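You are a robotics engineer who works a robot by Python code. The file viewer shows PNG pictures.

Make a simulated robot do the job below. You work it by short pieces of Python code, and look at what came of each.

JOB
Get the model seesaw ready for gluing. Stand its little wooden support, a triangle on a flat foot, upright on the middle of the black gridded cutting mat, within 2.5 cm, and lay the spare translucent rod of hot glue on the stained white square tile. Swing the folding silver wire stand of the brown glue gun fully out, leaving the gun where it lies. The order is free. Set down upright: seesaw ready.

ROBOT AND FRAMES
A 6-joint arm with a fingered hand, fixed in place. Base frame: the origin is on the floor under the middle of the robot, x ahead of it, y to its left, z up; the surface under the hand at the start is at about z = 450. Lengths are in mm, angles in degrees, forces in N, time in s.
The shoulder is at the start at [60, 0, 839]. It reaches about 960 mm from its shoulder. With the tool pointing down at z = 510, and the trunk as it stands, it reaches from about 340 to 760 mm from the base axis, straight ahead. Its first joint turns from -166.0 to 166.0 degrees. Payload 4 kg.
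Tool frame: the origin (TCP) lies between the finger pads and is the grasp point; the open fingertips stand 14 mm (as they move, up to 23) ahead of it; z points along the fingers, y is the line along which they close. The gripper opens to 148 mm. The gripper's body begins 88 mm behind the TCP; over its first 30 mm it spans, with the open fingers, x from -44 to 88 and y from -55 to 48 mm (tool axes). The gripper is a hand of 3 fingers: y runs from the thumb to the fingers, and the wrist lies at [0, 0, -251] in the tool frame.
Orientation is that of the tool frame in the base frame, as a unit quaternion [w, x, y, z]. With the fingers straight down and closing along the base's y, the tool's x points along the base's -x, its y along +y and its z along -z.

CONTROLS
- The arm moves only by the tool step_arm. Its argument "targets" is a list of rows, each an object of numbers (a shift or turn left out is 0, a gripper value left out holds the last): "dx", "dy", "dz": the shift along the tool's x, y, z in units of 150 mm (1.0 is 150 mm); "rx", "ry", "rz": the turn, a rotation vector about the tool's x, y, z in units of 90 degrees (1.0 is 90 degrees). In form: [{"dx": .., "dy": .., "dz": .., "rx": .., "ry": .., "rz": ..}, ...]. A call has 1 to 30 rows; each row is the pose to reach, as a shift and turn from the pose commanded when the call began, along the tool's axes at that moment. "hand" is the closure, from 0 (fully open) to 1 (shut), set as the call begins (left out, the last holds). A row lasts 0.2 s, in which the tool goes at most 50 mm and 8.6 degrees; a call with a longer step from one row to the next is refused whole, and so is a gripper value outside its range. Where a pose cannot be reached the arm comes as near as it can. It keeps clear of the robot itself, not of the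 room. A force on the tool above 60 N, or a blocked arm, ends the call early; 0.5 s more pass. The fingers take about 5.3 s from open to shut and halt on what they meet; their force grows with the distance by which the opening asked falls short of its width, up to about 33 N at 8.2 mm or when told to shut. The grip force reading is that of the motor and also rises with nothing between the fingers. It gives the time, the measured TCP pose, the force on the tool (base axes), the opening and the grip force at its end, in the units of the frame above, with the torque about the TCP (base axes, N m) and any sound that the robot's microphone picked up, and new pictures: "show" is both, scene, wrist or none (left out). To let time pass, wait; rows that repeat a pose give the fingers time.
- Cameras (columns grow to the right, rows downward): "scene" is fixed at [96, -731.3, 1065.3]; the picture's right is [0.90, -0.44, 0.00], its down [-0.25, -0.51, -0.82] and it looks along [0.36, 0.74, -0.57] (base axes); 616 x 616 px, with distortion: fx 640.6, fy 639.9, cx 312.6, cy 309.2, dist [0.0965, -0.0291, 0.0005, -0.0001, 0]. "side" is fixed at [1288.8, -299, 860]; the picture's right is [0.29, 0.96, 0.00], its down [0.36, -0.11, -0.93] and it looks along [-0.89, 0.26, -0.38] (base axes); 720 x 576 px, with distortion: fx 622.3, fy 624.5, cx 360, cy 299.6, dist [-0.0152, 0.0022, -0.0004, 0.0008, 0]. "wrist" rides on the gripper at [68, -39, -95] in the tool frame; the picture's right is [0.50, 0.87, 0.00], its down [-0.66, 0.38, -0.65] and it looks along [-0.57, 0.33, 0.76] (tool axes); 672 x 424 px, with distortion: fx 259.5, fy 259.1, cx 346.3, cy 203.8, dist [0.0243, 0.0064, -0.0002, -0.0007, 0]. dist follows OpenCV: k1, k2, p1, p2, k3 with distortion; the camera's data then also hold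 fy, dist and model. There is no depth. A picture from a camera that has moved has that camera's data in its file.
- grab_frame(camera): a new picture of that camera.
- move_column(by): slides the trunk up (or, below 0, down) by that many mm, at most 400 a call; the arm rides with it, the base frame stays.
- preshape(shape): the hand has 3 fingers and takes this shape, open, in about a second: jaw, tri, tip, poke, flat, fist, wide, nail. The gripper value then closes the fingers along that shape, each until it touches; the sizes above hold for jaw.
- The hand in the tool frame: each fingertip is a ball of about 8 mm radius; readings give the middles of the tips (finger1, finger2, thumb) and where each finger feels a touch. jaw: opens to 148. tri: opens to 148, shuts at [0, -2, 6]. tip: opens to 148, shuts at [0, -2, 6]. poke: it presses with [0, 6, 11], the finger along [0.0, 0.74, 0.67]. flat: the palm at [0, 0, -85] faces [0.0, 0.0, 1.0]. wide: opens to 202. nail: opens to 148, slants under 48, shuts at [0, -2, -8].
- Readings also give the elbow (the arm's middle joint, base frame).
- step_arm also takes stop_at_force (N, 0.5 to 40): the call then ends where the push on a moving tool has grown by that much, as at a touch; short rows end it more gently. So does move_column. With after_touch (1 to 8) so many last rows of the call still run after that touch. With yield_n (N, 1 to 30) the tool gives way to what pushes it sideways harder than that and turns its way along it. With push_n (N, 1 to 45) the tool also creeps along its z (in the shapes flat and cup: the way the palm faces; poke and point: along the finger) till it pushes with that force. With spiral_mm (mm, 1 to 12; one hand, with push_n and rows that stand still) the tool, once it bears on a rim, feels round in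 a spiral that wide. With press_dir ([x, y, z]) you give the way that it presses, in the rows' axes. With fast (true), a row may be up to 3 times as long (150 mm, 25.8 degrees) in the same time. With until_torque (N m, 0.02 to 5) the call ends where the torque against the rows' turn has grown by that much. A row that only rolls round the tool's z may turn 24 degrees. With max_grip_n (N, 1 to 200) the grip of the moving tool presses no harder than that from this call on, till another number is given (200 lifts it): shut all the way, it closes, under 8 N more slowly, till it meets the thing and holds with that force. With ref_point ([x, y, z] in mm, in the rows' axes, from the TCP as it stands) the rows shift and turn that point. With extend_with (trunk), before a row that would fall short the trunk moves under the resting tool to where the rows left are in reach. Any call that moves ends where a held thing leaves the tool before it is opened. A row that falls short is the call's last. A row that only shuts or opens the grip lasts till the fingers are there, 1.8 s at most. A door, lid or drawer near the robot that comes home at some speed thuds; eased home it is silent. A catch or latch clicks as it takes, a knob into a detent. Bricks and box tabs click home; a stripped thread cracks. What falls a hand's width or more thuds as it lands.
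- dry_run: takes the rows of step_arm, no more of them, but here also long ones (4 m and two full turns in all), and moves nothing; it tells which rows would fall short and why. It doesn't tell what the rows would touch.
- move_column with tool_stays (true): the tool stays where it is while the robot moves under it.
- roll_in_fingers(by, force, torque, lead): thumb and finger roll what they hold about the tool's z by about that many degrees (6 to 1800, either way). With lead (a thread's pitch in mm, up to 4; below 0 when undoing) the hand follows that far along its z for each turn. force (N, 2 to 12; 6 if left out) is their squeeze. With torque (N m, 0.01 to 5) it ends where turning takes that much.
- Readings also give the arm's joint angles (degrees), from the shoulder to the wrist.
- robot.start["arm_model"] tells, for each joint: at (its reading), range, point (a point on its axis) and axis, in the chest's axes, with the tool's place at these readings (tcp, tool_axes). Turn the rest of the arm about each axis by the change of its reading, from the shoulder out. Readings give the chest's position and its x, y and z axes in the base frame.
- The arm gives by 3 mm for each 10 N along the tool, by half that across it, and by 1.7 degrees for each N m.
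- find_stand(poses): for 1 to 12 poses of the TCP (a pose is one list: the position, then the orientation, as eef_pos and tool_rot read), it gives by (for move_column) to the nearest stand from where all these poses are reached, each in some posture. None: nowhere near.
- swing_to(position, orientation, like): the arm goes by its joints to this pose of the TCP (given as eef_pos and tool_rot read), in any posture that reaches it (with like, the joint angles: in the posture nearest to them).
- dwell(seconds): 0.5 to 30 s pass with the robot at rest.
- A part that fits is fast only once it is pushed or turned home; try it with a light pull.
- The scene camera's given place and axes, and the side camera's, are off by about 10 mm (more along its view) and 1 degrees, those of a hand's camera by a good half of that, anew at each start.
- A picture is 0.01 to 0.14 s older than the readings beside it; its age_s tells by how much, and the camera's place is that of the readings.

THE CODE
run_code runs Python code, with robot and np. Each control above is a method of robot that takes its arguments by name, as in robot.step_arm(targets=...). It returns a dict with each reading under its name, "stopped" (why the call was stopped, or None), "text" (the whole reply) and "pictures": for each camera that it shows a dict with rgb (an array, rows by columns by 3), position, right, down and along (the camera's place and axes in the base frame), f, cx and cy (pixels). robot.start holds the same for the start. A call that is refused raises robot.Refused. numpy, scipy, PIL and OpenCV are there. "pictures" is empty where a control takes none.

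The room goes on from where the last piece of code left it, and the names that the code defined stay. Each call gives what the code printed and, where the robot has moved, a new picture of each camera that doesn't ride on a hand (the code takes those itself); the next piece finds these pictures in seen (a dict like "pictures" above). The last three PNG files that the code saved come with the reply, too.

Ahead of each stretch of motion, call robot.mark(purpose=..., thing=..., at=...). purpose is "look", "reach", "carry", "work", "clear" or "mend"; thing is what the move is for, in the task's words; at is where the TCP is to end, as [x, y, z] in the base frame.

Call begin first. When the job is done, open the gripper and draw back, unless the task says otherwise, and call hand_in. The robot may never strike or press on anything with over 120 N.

Request:
begin()

```text
The code runs in /workdir/runs/start0.
clock: 0.0
eef_pos: [461.9, 228.7, 683.9]
tool_rot: [0.0, -0.001, 1.0, -0.001]
ft_force: [-0.2, 0.3, 0.5]
moment: [-0.02, -0.01, 0.01]
grip_width: 147.5
grasp_force: 0.0
shape: jaw
fingertips: [[71.1, 41.2, 6.3], [-72.0, 41.1, 6.4], [0.3, -81.7, 6.3]]
joint angles: [-29.6, 31.4, 0.0, 109.5, -11.8, 45.5, -72.2]
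elbow: [264.7, 116.6, 1156.3]
trunk travel left (down, up): [-270.0, 320.0]
chest position: [0.2, 0.6, 838.5]
chest axes: [[1.0, -0.0002, -0.0004], [0.0002, 1.0, -0.0009], [0.0004, 0.0009, 1.0]]
at 0 s; pictures: scene, side
```

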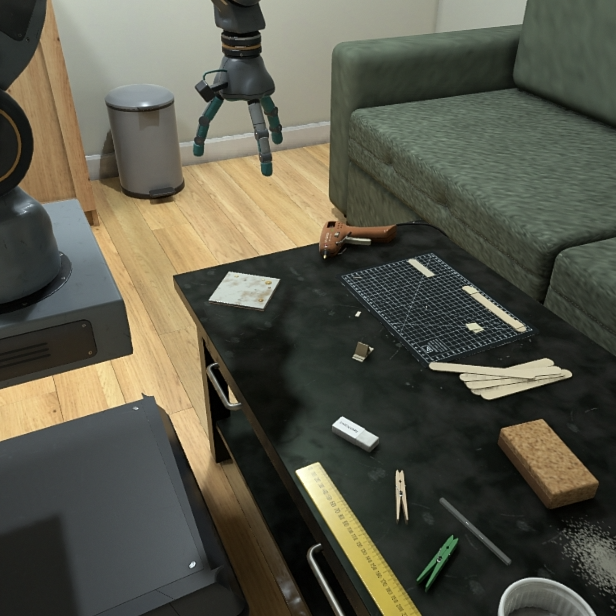

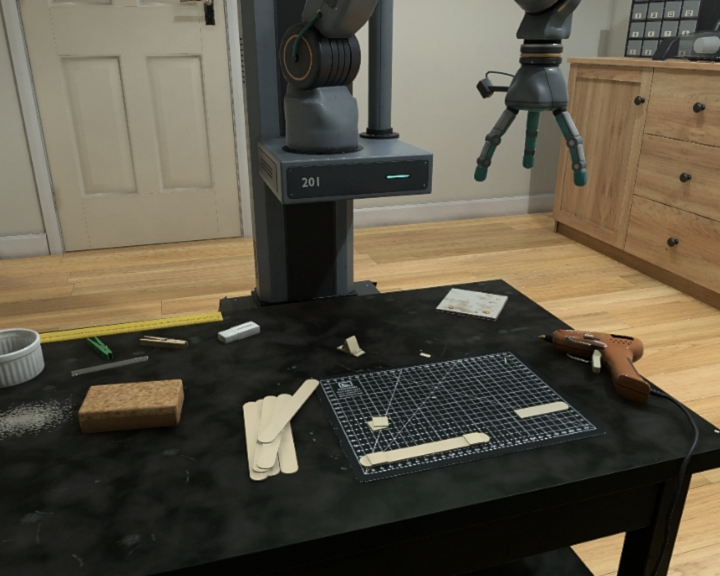

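```python
import cv2, os, json
from PIL import Image
print(robot.start.keys())
print(robot.start['arm_model'])
for k,v in robot.start['pictures'].items():
    print(k,{a:b for a,b in v.items() if a!='rgb'})
def crop(p,box,s,name):
    im=Image.fromarray(p['rgb'] if isinstance(p,dict) else p).crop(box)
    im=im.resize((im.width*s,im.height*s),Image.BICUBIC); im.save(name)
P0=robot.start['pictures']
w=robot.grab_frame(camera='wrist')
print(w.keys())
W0=w['pictures']['wrist']
print({a:b for a,b in W0.items() if a!='rgb'})
crop(W0,(0,0,672,424),2,'w0.png')
crop(P0['scene'],(300,200,560,400),4,'a.png')
crop(P0['side'],(300,280,680,500),3,'b.png')
```

```text
dict_keys(['stopped', 'text', 'clock', 'eef_pos', 'tool_rot', 'ft_force', 'moment', 'grip_width', 'grasp_force', 'shape', 'fingertips', 'joint angles', 'elbow', 'trunk travel left (down, up)', 'chest position', 'chest axes', 'pictures', 'arm_model'])
{'at': [-29.62, 31.36, 0.0, 109.52, -11.84, 45.5, -72.22], 'range': [[-164.0, 164.0], [-84.0, 118.0], [0.0, 0.0], [2.0, 147.0], [-164.0, 164.0], [-164.0, 164.0], [-172.0, 172.0]], 'point': [[59.7, -0.6, -165.5], [59.7, -0.7, 0.5], [112.9, 29.4, 101.0], [264.9, 115.7, 316.0], [345.0, 161.3, 262.4], [461.4, 227.6, 98.0], [461.4, 227.7, 28.0]], 'axis': [[0.0004, 0.0009, -1.0], [-0.4943, 0.8693, 0.0006], [0.0, 0.0, 0.0], [-0.4943, 0.8693, 0.0006], [0.5489, 0.3126, -0.7753], [-0.2642, 0.8251, -0.4995], [0.0003, 0.0009, -1.0]], 'slides': [False, False, False, False, False, False, False], 'tcp': [461.5, 227.8, -152.7], 'tool_axes': [[-1.0, 0.0002, -0.0003], [0.0002, 1.0, 0.0009], [0.0003, 0.0009, -1.0]]}
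scene {'position': array([  96. , -731.3, 1065.3]), 'right': array([ 0.8996, -0.4367,  0.    ]), 'down': array([-0.2497, -0.5144, -0.8204]), 'along': array([ 0.3583,  0.738 , -0.5718]), 'f': 640.6, 'cx': 312.6, 'cy': 309.2, 'fy': 639.9, 'dist': array([ 0.0965, -0.0291,  0.0005, -0.0001,  0.    ]), 'model': 'radial', 'age_s': 0.124}
wrist {'position': array([395. , 190.3, 780. ]), 'right': array([-5.001e-01,  8.660e-01, -8.000e-04]), 'down': array([0.6562, 0.3795, 0.6522]), 'along': array([ 0.5651,  0.3256, -0.758 ]), 'f': 259.5, 'cx': 346.3, 'cy': 203.8, 'fy': 259.1, 'dist': array([ 0.0243,  0.0064, -0.0002, -0.0007,  0.    ]), 'model': 'radial', 'age_s': 0.107}
side {'position': array([1288.8, -299. ,  860. ]), 'right': array([0.2851, 0.9585, 0.    ]), 'down': array([ 0.3631, -0.108 , -0.9255]), 'along': array([-0.8871,  0.2638, -0.3788]), 'f': 622.3, 'cx': 360.0, 'cy': 299.6, 'fy': 624.5, 'dist': array([-0.0152,  0.0022, -0.0004,  0.0008,  0.    ]), 'model': 'radial', 'age_s': 0.112}
dict_keys(['stopped', 'text', 'taken', 'pictures'])
{'position': array([395. , 190.3, 780. ]), 'right': array([-5.001e-01,  8.660e-01, -8.000e-04]), 'down': array([0.6562, 0.3795, 0.6522]), 'along': array([ 0.5651,  0.3256, -0.758 ]), 'f': 259.5, 'cx': 346.3, 'cy': 203.8, 'fy': 259.1, 'dist': array([ 0.0243,  0.0064, -0.0002, -0.0007,  0.    ]), 'model': 'radial', 'age_s': 0.107}
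at 0 s; pictures: w0.png, a.png, b.png
```

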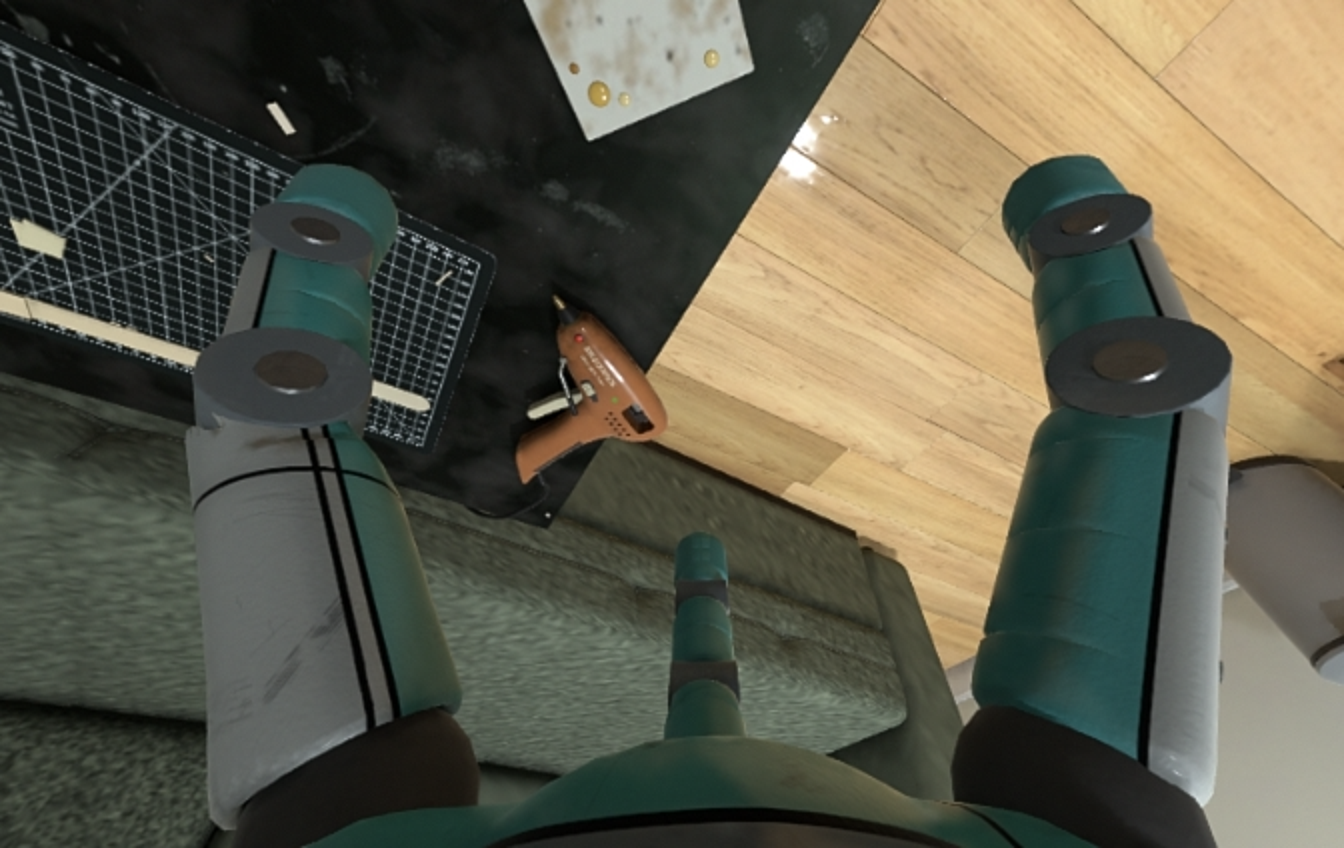

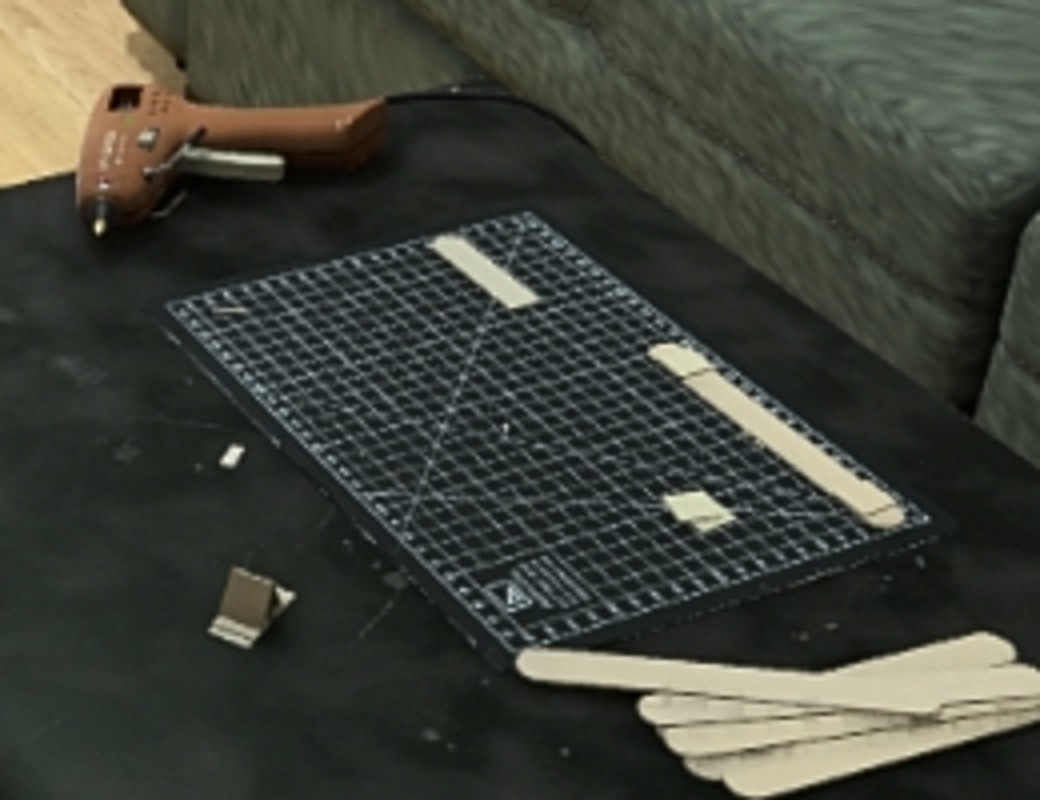

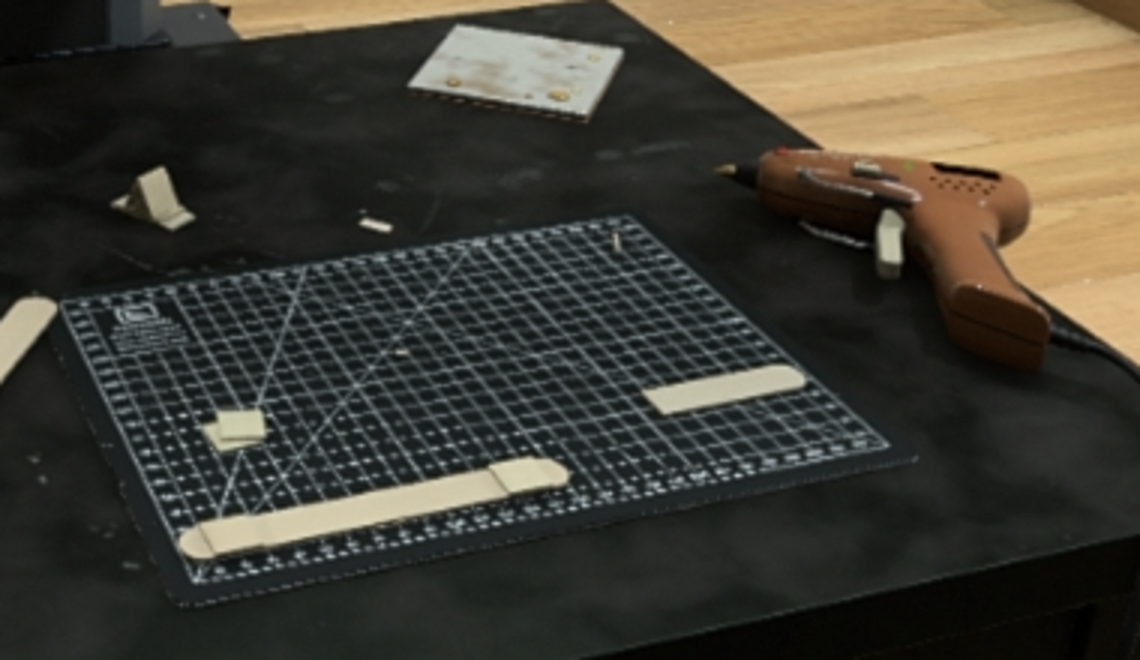

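```python
def avg(cam,n=8):
    acc=None
    for i in range(n):
        p=robot.grab_frame(camera=cam)['pictures'][cam]
        acc=p['rgb'].astype(float) if acc is None else acc+p['rgb']
    q=dict(p); q['rgb']=np.clip(acc/n+0.5,0,255).astype(np.uint8); return q
S0=avg('scene');D0=avg('side');W0=avg('wrist')
from PIL import ImageDraw
def zoom(p,box,s,name=None,gamma=1.0,step=10,marks=None):
    a=p['rgb'] if isinstance(p,dict) else p
    a=(255*(a/255.)**gamma).astype(np.uint8)
    im=Image.fromarray(a).crop(box)
    im=im.resize((im.width*s,im.height*s),Image.LANCZOS)
    d=ImageDraw.Draw(im)
    for x in range((box[0]//step+1)*step,box[2],step):
        X=(x-box[0]+0.5)*s; d.line([(X,0),(X,8)],fill=(255,255,0)); d.text((X-8,9),str(x),fill=(255,255,0))
    for y in range((box[1]//step+1)*step,box[3],step):
        Y=(y-box[1]+0.5)*s; d.line([(0,Y),(8,Y)],fill=(255,255,0)); d.text((10,Y-5),str(y),fill=(255,255,0))
    if marks is not None:
        for m in marks:
            X=(m[0]-box[0]+0.5)*s;Y=(m[1]-box[1]+0.5)*s
            d.ellipse([X-2,Y-2,X+2,Y+2],outline=(255,0,255))
    if name: im.save(name)
    return im
zoom(S0,(310,205,410,275),12,'a.png',0.7)
zoom(D0,(530,315,670,415),9,'b.png',0.7)
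zoom(W0,(245,135,345,255),9,'c.png',0.7)
```

```text
at 0 s; pictures: a.png, b.png, c.png
```

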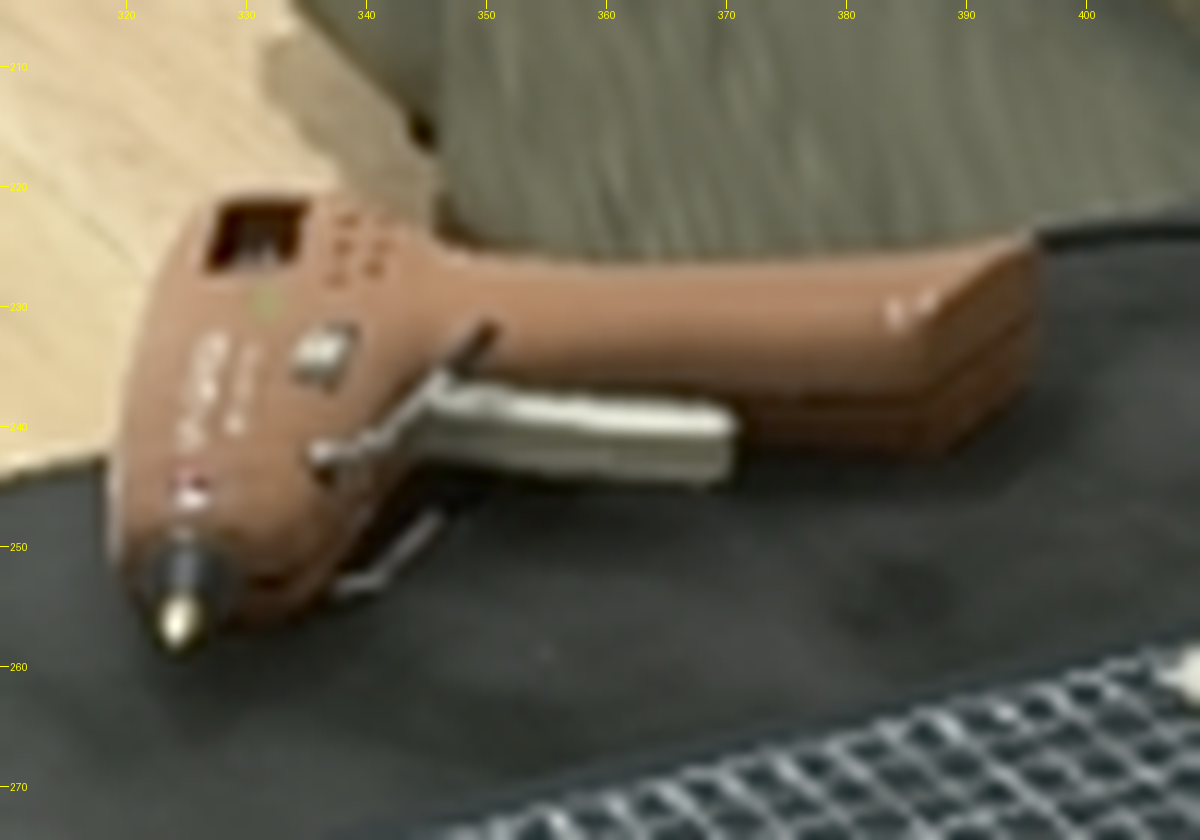

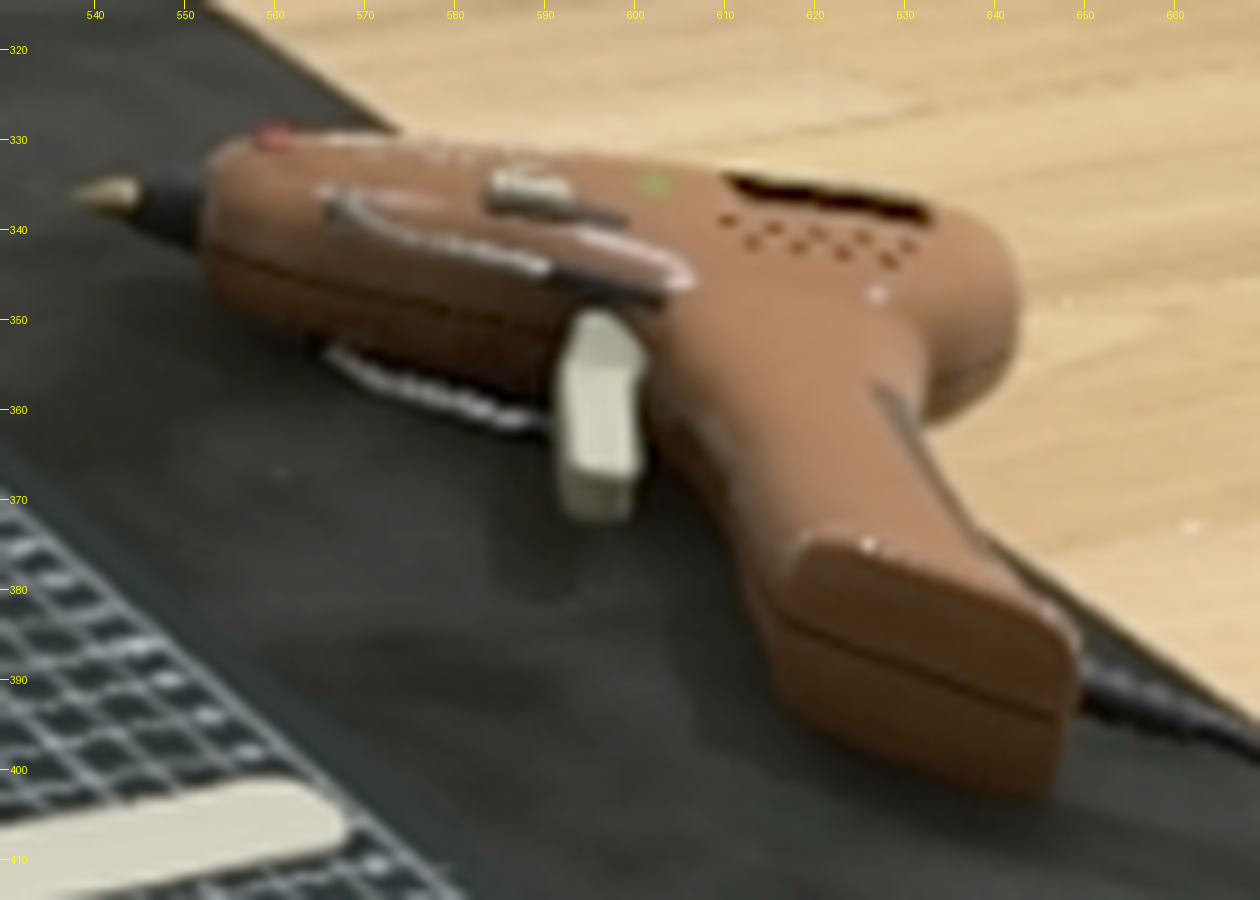

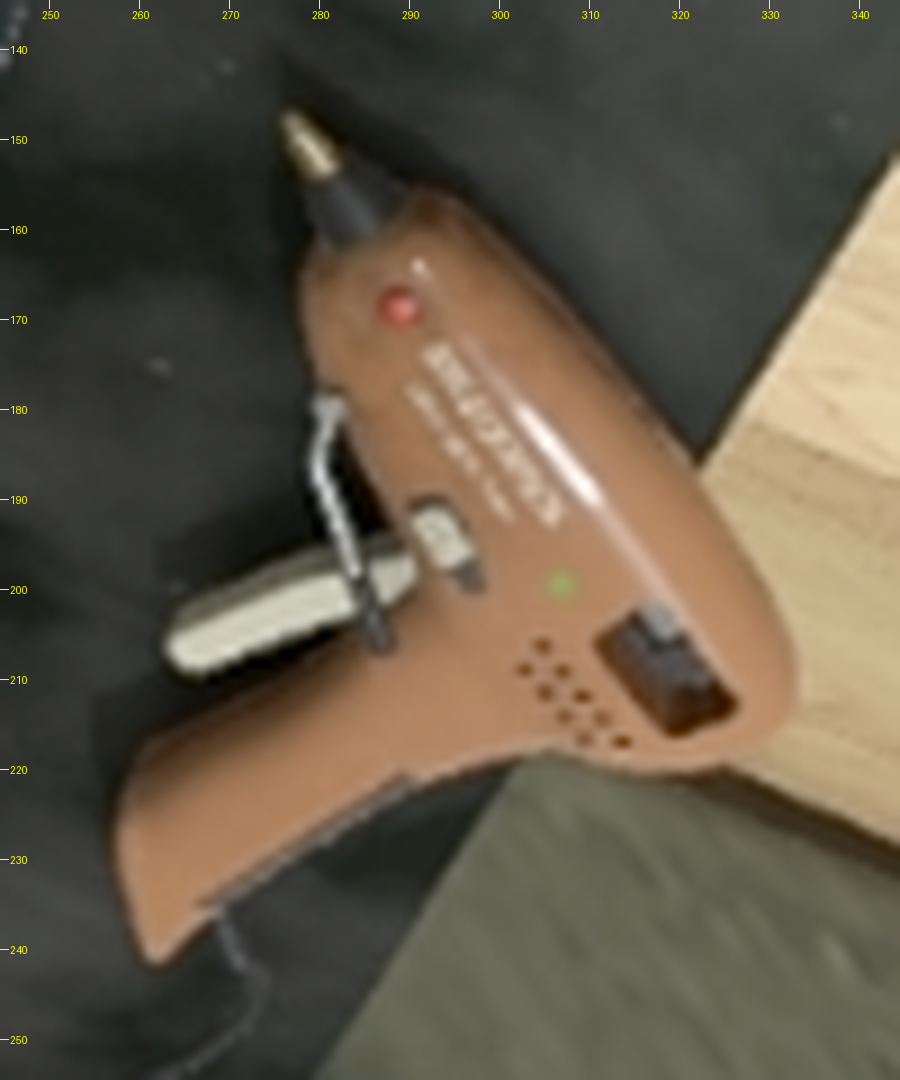

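```python
def sheet(p,cs,name,r=14,s=12,cols=4,gamma=0.8,step=5):
    ims=[zoom(p,(int(c[0])-r,int(c[1])-r,int(c[0])+r,int(c[1])+r),s,None,gamma,step,marks=[c]) for c in cs]
    W=2*r*s; rows=(len(ims)+cols-1)//cols
    S=Image.new('RGB',(cols*(W+4),rows*(W+4)),(255,0,0))
    for i,im in enumerate(ims): S.paste(im,((i%cols)*(W+4),(i//cols)*(W+4)))
    S.save(name)
sheet(S0,[(279,279),(264,308),(209,300),(228,272),(342,276),(432,253),(532,330),(358,314),(173,276),(415,222),(266,168),(199,150)],'a.png')
sheet(D0,[(508,296),(496,318),(436,308),(452,288),(509,352),(596,428),(365,474),(425,355),(502,280),(716,431),(480,174),(580,178)],'b.png')
sheet(W0,[(376,35),(295,69),(299,46),(356,29),(239,132),(211,222),(140,59),(274,257),(274,263),(222,139),(105,129),(20,119)],'c.png')
```

```text
at 0 s; pictures: a.png, b.png, c.png
```

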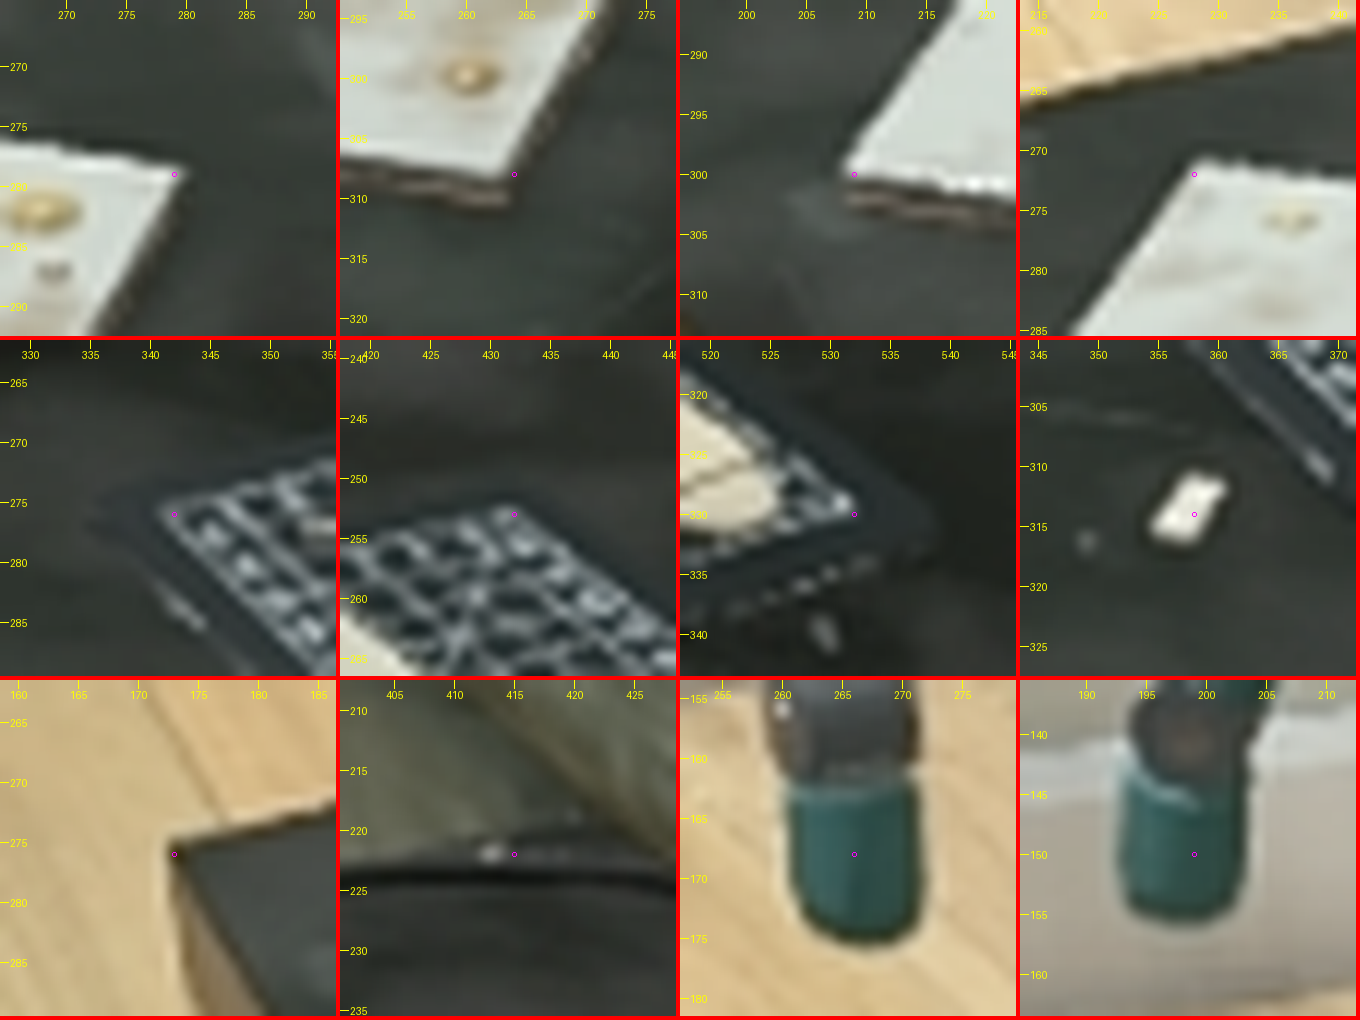

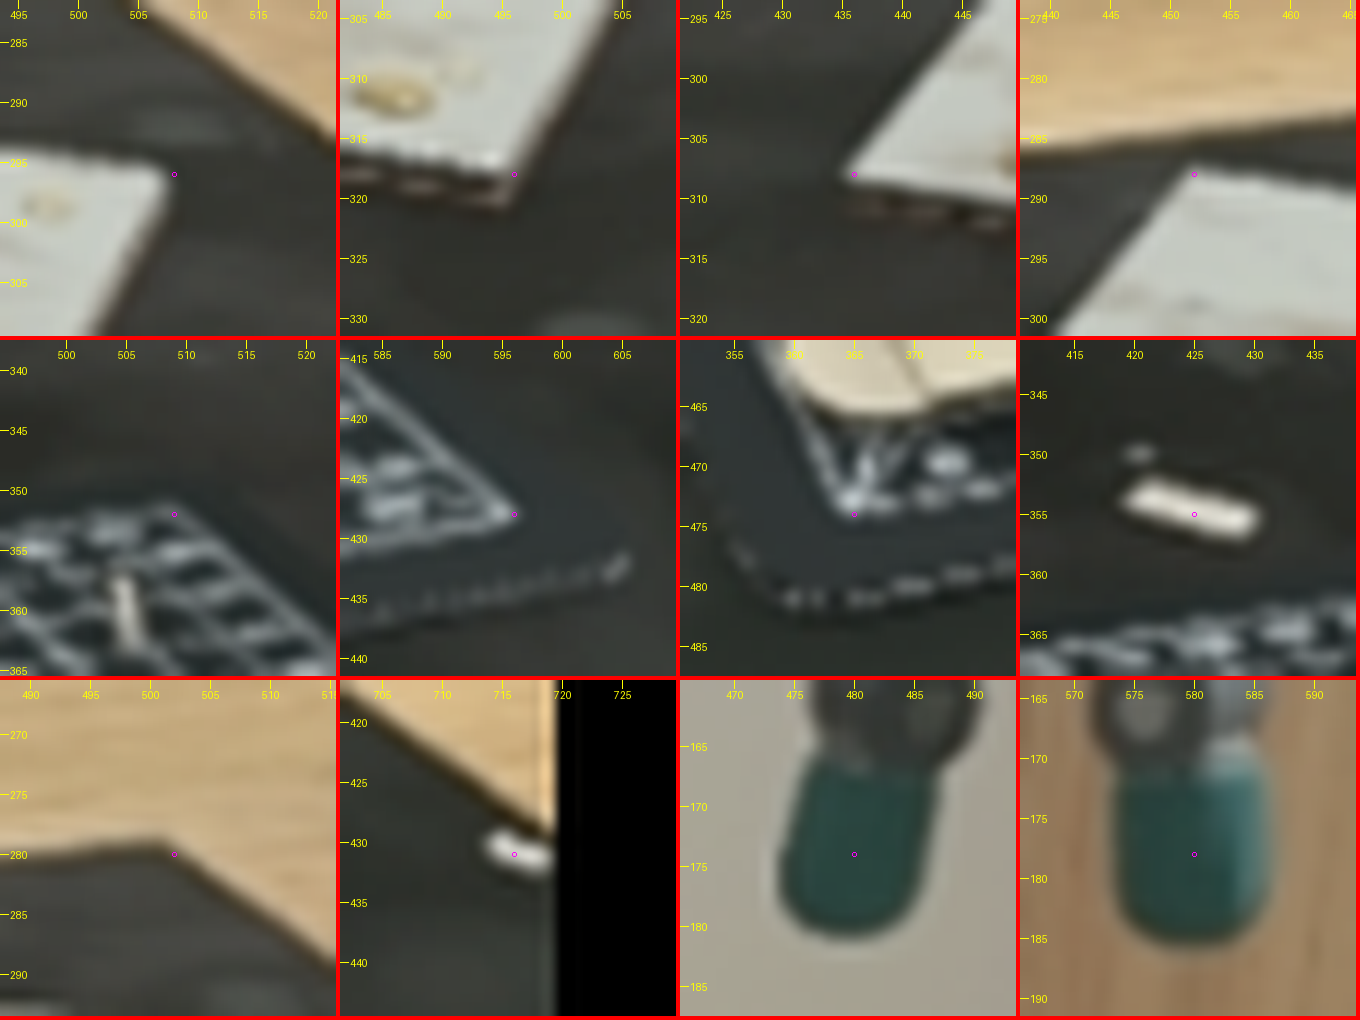

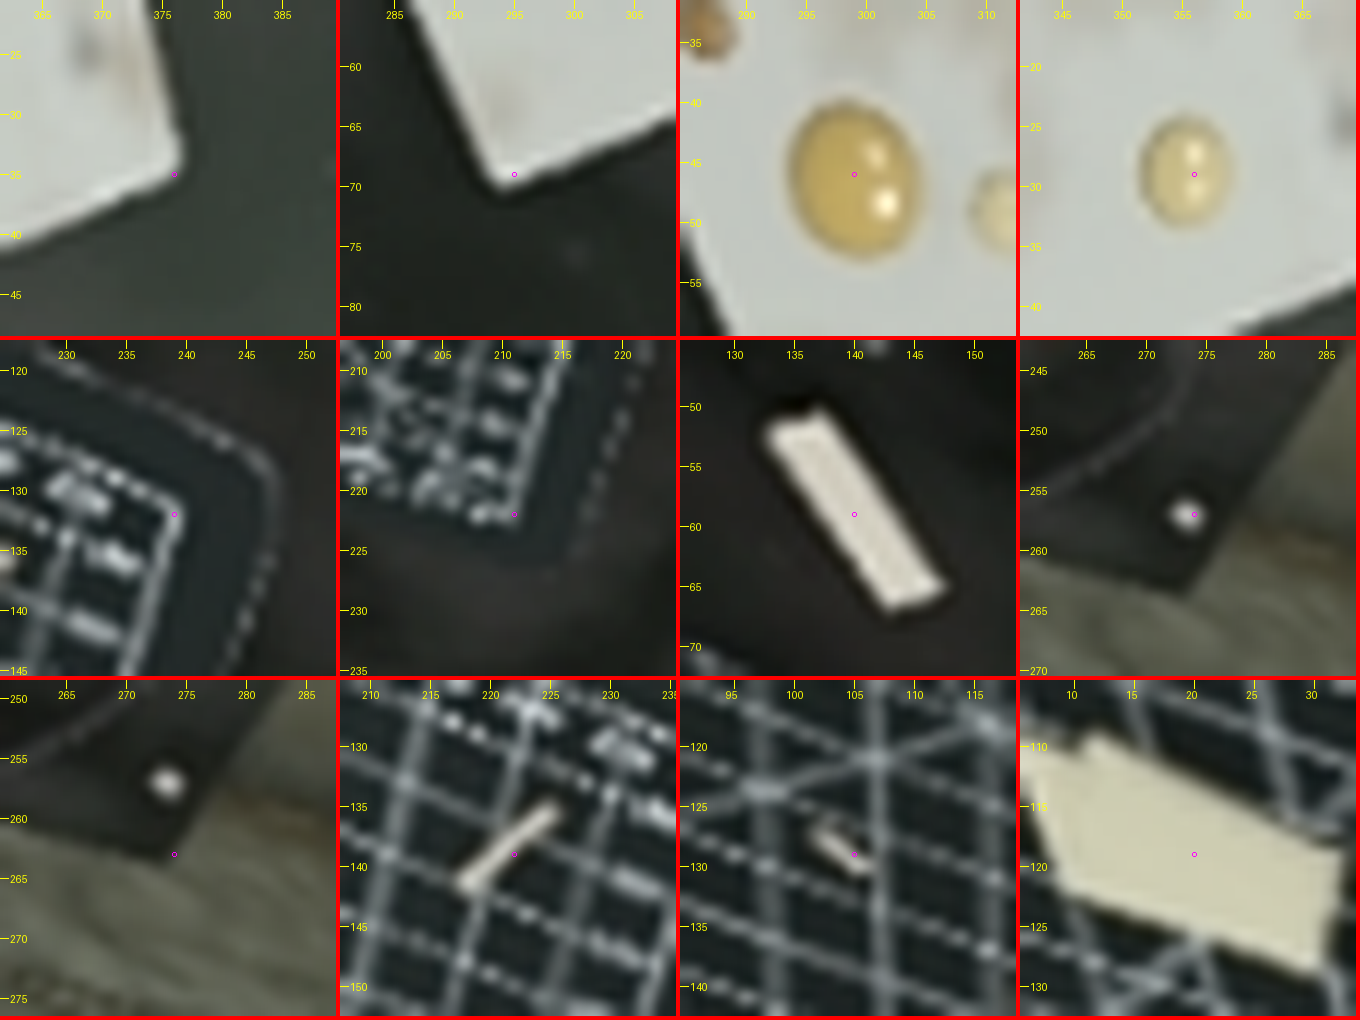

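```python
sheet(S0,[(362,352),(442,499),(508,562),(428,362),(277,137),(426,307),(318,462),(357,277)],'a.png',r=16,s=10,gamma=0.7)
sheet(D0,[(351,346),(72,374),(148,358),(320,380),(528,162),(434,398),(220,320),(505,360)],'b.png',r=16,s=10,gamma=0.7)
A=zoom(S0,(342,332,384,372),16,None,0.6,5);B=zoom(D0,(330,326,372,366),16,None,0.6,5)
S=Image.new('RGB',(A.width*2,A.height));S.paste(A,(0,0));S.paste(B,(A.width,0));S.save('c.png')
```

```text
at 0 s; pictures: a.png, b.png, c.png
```

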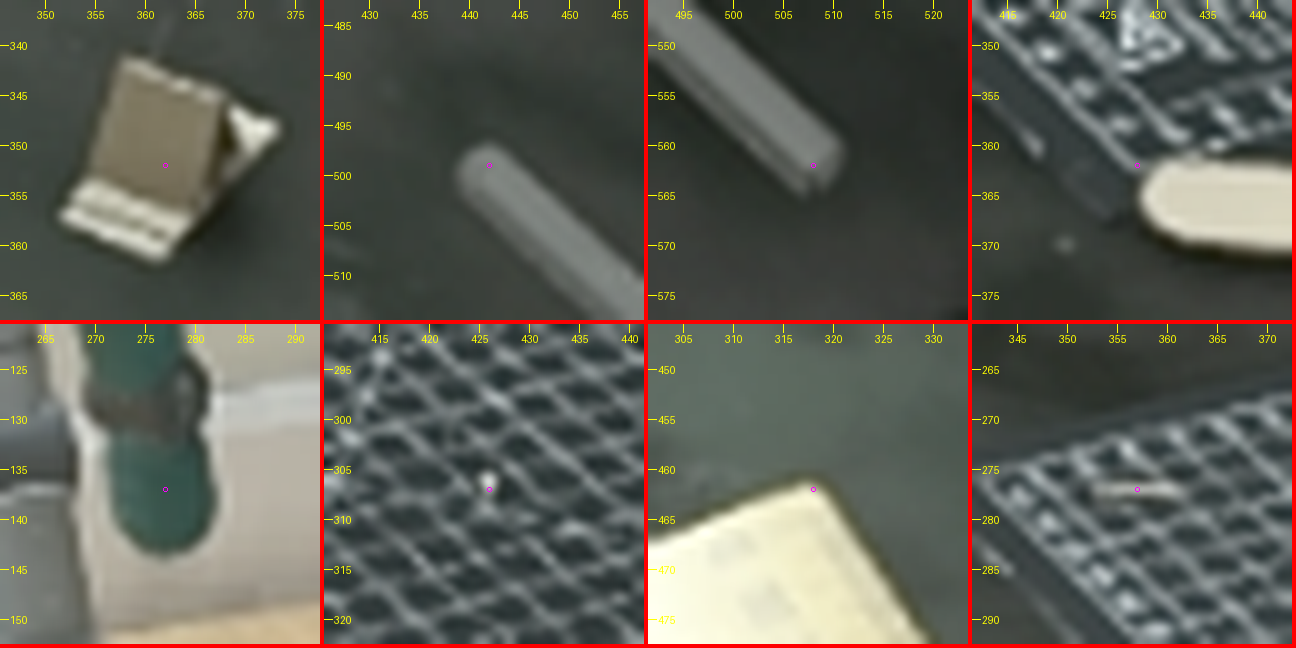

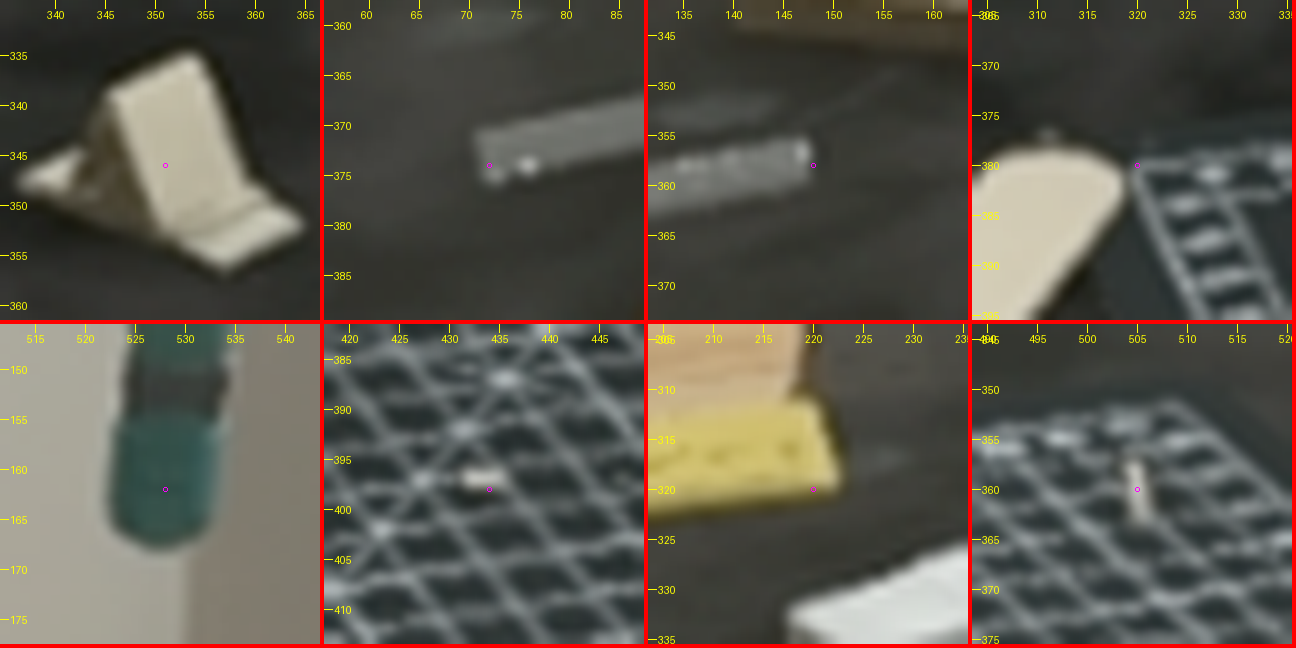

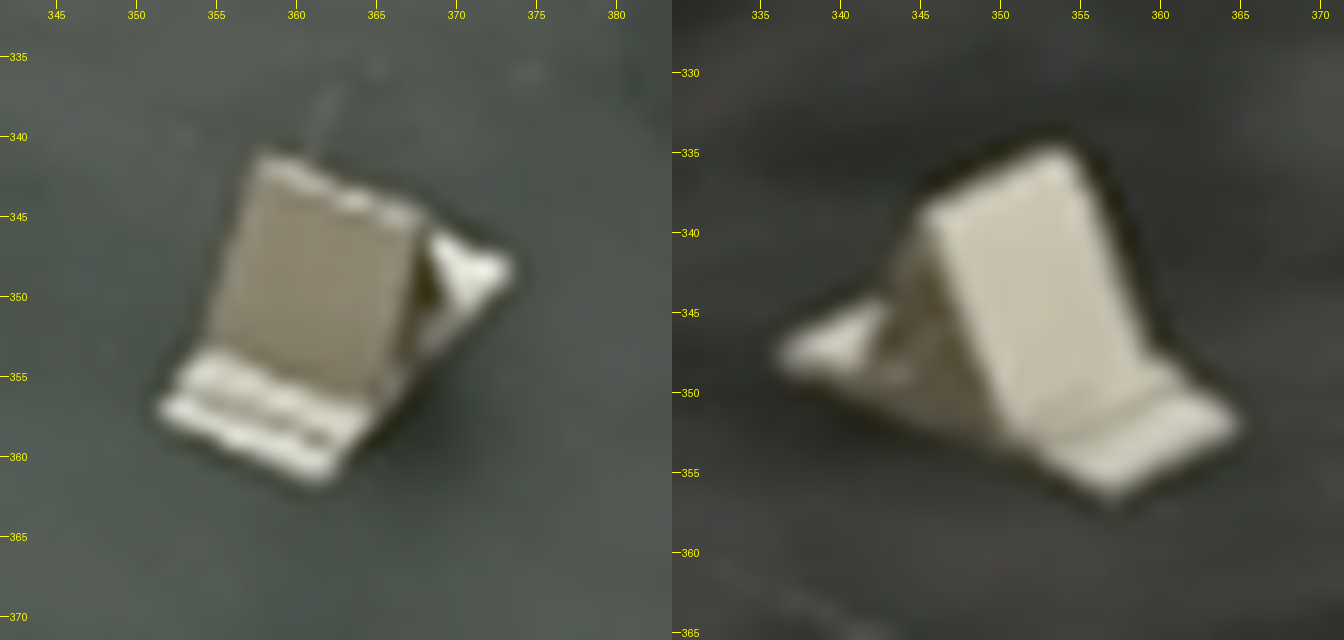

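```python
from scipy.spatial.transform import Rotation as Rot
from scipy.optimize import least_squares
np.set_printoptions(precision=2,suppress=True,linewidth=160)
def q2R(q): return Rot.from_quat([q[1],q[2],q[3],q[0]]).as_matrix()
def R2q(R):
    q=Rot.from_matrix(R).as_quat(); return [q[3],q[0],q[1],q[2]]
VIEWS={'S':('scene',S0),'D':('side',D0),'W0':('wrist',W0)}
CAL={'scene':np.zeros(6),'side':np.zeros(6),'wrist':np.zeros(6)}
def campose(v,cal=None):
    cal=cal or CAL
    k,p=VIEWS[v] if isinstance(v,str) else v
    R=np.array([p['right'],p['down'],p['along']]).T
    c=cal[k]
    return np.array(p['position'])+R@c[:3], R@Rot.from_rotvec(np.radians(c[3:])).as_matrix(), p
def proj(v,X,cal=None,cp=None):
    C,R,p=cp or campose(v,cal)
    Y=(np.asarray(X,float)-C)@R
    x=Y[...,0]/Y[...,2];y=Y[...,1]/Y[...,2];r=x*x+y*y
    k1,k2,p1,p2,k3=p['dist']; f=1+k1*r+k2*r*r+k3*r**3
    xd=x*f+2*p1*x*y+p2*(r+2*x*x); yd=y*f+p1*(r+2*y*y)+2*p2*x*y
    return np.stack([p['f']*xd+p['cx'],p['fy']*yd+p['cy']],-1)
def ray(v,uv):
    C,R,p=campose(v)
    K=np.array([[p['f'],0,p['cx']],[0,p['fy'],p['cy']],[0,0,1]])
    n=cv2.undistortPoints(np.array([[uv]],float),K,np.array(p['dist']))[0,0]
    d=R@np.array([n[0],n[1],1]); return C,d/np.linalg.norm(d)
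def onz(v,uv,z):
    C,d=ray(v,uv); return C+d*(z-C[2])/d[2]
def tri(obs):
    A=np.zeros((3,3));b=np.zeros(3)
    for v,uv in obs.items():
        C,d=ray(v,uv);M=np.eye(3)-np.outer(d,d);A+=M;b+=M@C
    X=np.linalg.solve(A,b)
    s=least_squares(lambda X:np.concatenate([proj(v,X)-uv for v,uv in obs.items()]),X)
    return s.x,s.fun
OBS={
'tileA':{'S':(280,278.6),'D':(495.8,318),'W0':(293.7,70.6)},
'tileB':{'S':(263.3,308.5),'D':(434.7,308.3)},
'tileC':{'S':(207.6,300),'D':(451.6,287.3)},
'tileD':{'S':(228.2,270.8),'D':(508.2,295.4),'W0':(377.1,35)},
'matA':{'S':(340.8,275.7),'D':(508.8,351.4),'W0':(239.4,131.5)},
'matB':{'S':(431.6,252.7),'D':(595.6,428),'W0':(210.8,222.5)},
'matC':{'S':(532,329.4),'D':(364.2,473.7)},
'matD':{'S':(428.2,363),'D':(319.6,379.8)},
'chip':{'S':(357.5,313.5),'D':(424.8,354.5),'W0':(140,58.5)},
'chip2':{'S':(357,277),'D':(505,360),'W0':(221.5,138.5)},
'chip3':{'S':(426,306.5),'D':(433.3,397),'W0':(103.8,128.6)},
'spot':{'S':(413,221.9),'D':(716.4,430.8),'W0':(273.4,257)},
'tcorner':{'S':(172.3,274.8),'D':(501.3,278.7)},
'drop':{'S':(267.8,282.2),'D':(486,311.6),'W0':(299,46.5)},
'drop2':{'S':(236,275.9),'D':(497.3,298.6),'W0':(355.3,28.8)},
'nozzle':{'S':(324,258.3),'D':(537.3,336.2),'W0':(276.2,147)},
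'led':{'S':(325.2,244.6),'D':(560,329.8),'W0':(288.8,168.6)},
'green':{'S':(331.5,229.7),'D':(602.2,335),'W0':(306.9,199.5)},
'pivot':{'S':(336.2,242.3),'D':(566.5,336.5),'W0':(281,179.5)},
'legtip':{'S':(350.3,232),'D':(603,347.6),'W0':(287,206.3)},
'ruler':{'S':(318.3,460.6),'D':(222.8,319.8)},
'ridge1':{'S':(357.8,341.3),'D':(354,334.8)},
'ridge2':{'S':(367.8,345),'D':(345.3,338.6)},
'foot1':{'S':(373.8,348),'D':(357,356.3)},
'foot2':{'S':(361.8,361.5),'D':(335.8,347.6)},
'rod1':{'S':(440.6,498.6),'D':(147.5,357.5)},
'rod2':{'S':(509,562.3),'D':(71.2,373.3)},
}
st=robot.start
def tipsW(r): return np.array(r['eef_pos'])+np.array(r['fingertips'])@q2R(r['tool_rot']).T
T=tipsW(st);print(T)
KNOWN=[(T[0],{'S':(198,150.8),'D':(527.5,162.8)}),(T[1],{'S':(276.8,138.7),'D':(579.9,179.7)}),(T[2],{'S':(266.7,170.3),'D':(479.6,175.2)})]
for X,o in KNOWN: print([ (proj(v,X),uv) for v,uv in o.items()], proj('W0',X))
PLANES=[['matA','matB','matC','matD'],['tileA','tileB','tileC','tileD']]
ZPRI={}
def bundle(verbose=True):
    global CAL,PTS
    names=list(OBS); X0=np.array([tri(OBS[n])[0] for n in names])
    def res(x):
        cal={'scene':x[0:6],'side':x[6:12],'wrist':x[12:18]}; X=x[18:].reshape(-1,3); r=[]
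        cps={v:campose(v,cal) for v in VIEWS}
        for n,P in zip(names,X):
            for v,uv in OBS[n].items(): r+=list((proj(v,P,cp=cps[v])-uv)/(0.4 if VIEWS[v][0]!='wrist' else 0.7))
        for P,o in KNOWN:
            for v,uv in o.items(): r+=list((proj(v,P,cp=cps[v])-uv)/(0.7 if VIEWS[v][0]!='wrist' else 2.5))
        r+=list(x[0:6]/[7,7,12,.7,.7,.7])+list(x[6:12]/[7,7,12,.7,.7,.7])+list(x[12:18]/[4,4,6,.45,.45,.45])
        for pl in PLANES:
            z=np.array([X[names.index(n),2] for n in pl]); r+=list((z-z.mean())/0.2)
        for n,(z,s) in ZPRI.items(): r.append((X[names.index(n),2]-z)/s)
        return np.array(r)
    s=least_squares(res,np.concatenate([CAL['scene'],CAL['side'],CAL['wrist'],X0.ravel()]),loss='soft_l1',f_scale=2)
    x=s.x; CAL={'scene':x[0:6],'side':x[6:12],'wrist':x[12:18]}; PTS=dict(zip(names,x[18:].reshape(-1,3)))
    sd=np.sqrt(np.diag(np.linalg.inv(s.jac.T@s.jac)))
    print(CAL,s.cost,len(s.fun)-len(x),sd[:18])
    if verbose:
        for i,n in enumerate(names): print(n,PTS[n],sd[18+3*i:21+3*i],{v:list(np.round(proj(v,PTS[n])-uv,1).tolist()) for v,uv in OBS[n].items()})
        for X,o in KNOWN: print([ (proj(v,X)-uv) for v,uv in o.items()])
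bundle()
```

```text
[[390.72 269.75 677.52]
 [533.82 269.93 677.42]
 [461.76 146.99 677.76]]
[(array([208.37, 145.59]), (198, 150.8)), (array([536.94, 165.33]), (527.5, 162.8))] [531.63 100.79]
[(array([287.56, 132.72]), (276.8, 138.7)), (array([590.72, 182.74]), (579.9, 179.7))] [345.74 281.36]
[(array([277.54, 164.54]), (266.7, 170.3)), (array([489.56, 177.66]), (479.6, 175.2))] [160.94 101.1 ]
{'scene': array([ 9.22, -0.1 , -0.85,  0.49,  0.52, -0.25]), 'side': array([ 5.49, -1.41, -4.82, -0.32,  0.44,  0.27]), 'wrist': array([ 0.05,  0.24, -4.27, -0.18, -0.36,  0.71])} 12.422796517071369 77 [4.65 2.88 5.77 0.14 0.23 0.17 4.22 2.73 5.13 0.15 0.23 0.15 1.89 1.83 1.48 0.26 0.28 0.27]
tileA [492.76 176.77 455.25] [1.   1.09 1.34] {'S': [0.0, -0.3], 'D': [-0.2, -0.2], 'W0': [0.1, 0.3]}
tileB [428.16  99.72 455.29] [1.14 1.25 1.35] {'S': [0.1, 0.1], 'D': [0.0, -0.2]}
tileC [352.01 165.18 455.33] [1.22 1.28 1.35] {'S': [-0.1, -0.1], 'D': [-0.1, 0.3]}
tileD [417.09 241.65 455.37] [1.01 1.17 1.35] {'S': [-0.1, -0.0], 'D': [-0.3, 0.5], 'W0': [0.4, 0.2]}
matA [598.73 140.72 453.25] [1.28 1.23 1.44] {'S': [0.1, -0.1], 'D': [0.0, -0.0], 'W0': [0.1, -0.3]}
matB [797.91 140.08 453.23] [2.07 1.74 1.46] {'S': [-0.0, 0.1], 'D': [0.1, -0.1], 'W0': [-0.4, 0.1]}
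matC [ 797.21 -138.35  453.27] [2.56 2.45 1.47] {'S': [-0.1, -0.0], 'D': [-0.0, 0.1]}
matD [ 597.96 -137.43  453.25] [1.96 2.17 1.45] {'S': [-0.3, -0.5], 'D': [-0.3, 0.4]}
chip [567.85  24.09 450.93] [1.37 1.47 1.44] {'S': [0.0, -0.0], 'D': [-0.0, -0.0], 'W0': [0.1, 0.0]}
chip2 [621.59 121.93 454.11] [1.36 1.29 1.43] {'S': [-0.1, 0.3], 'D': [0.1, -0.1], 'W0': [-0.4, 0.3]}
chip3 [681.28 -11.6  453.9 ] [1.81 1.76 1.48] {'S': [0.2, 0.0], 'D': [0.1, -0.1], 'W0': [0.1, -0.3]}
spot [841.95 270.81 451.15] [2.24 1.96 1.64] {'S': [0.1, -0.1], 'D': [-0.0, 0.0], 'W0': [0.2, 0.1]}
tcorner [323.34 281.26 449.02] [1.32 1.51 1.55] {'S': [0.0, 0.1], 'D': [0.0, -0.1]}
drop [467.26 173.05 455.88] [0.98 1.08 1.41] {'S': [0.0, 0.0], 'D': [-0.1, -0.0], 'W0': [0.1, 0.1]}
drop2 [423.57 217.89 455.84] [0.99 1.12 1.43] {'S': [0.0, -0.0], 'D': [0.2, 0.0], 'W0': [-0.2, -0.3]}
nozzle [589.5  191.29 465.7 ] [1.19 1.15 1.37] {'S': [0.0, 0.0], 'D': [0.0, -0.0], 'W0': [0.1, 0.0]}
led [604.78 217.29 478.95] [1.22 1.17 1.32] {'S': [-0.1, -0.2], 'D': [-0.1, 0.1], 'W0': [-0.0, 0.0]}
green [641.47 261.08 481.59] [1.36 1.3  1.34] {'S': [0.1, 0.0], 'D': [0.0, -0.0], 'W0': [0.2, -0.1]}
pivot [626.77 213.66 479.56] [1.3  1.22 1.34] {'S': [0.0, 0.3], 'D': [0.3, -0.2], 'W0': [-0.3, -0.3]}
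legtip [671.76 239.99 479.65] [1.47 1.34 1.36] {'S': [-0.1, 0.0], 'D': [-0.0, 0.0], 'W0': [-0.1, 0.2]}
ruler [ 362.48 -238.83  451.57] [2.19 2.68 1.67] {'S': [0.1, 0.2], 'D': [0.2, -0.2]}
ridge1 [516.36 -65.69 470.85] [1.55 1.81 1.39] {'S': [-0.1, -0.1], 'D': [-0.1, 0.1]}
ridge2 [525.12 -81.12 471.28] [1.6  1.87 1.4 ] {'S': [0.0, 0.0], 'D': [0.0, -0.0]}
foot1 [544.16 -69.44 450.81] [1.61 1.84 1.48] {'S': [0.0, 0.1], 'D': [0.1, -0.1]}
foot2 [510.14 -91.27 451.43] [1.64 1.93 1.49] {'S': [0.1, 0.2], 'D': [0.1, -0.1]}
rod1 [ 465.5  -353.58  453.33] [2.56 3.18 1.71] {'S': [0.0, 0.0], 'D': [0.0, -0.0]}
rod2 [ 482.09 -451.78  453.05] [2.95 3.68 1.82] {'S': [-0.0, -0.0], 'D': [-0.0, 0.0]}
[array([-0.19,  0.01]), array([-0.31, -0.18])]
[array([ 0.49, -0.12]), array([0.07, 0.27])]
[array([-0.16, -0.13]), array([ 0.18, -0.01])]
at 0 s; pictures: none, as the robot has not moved
```

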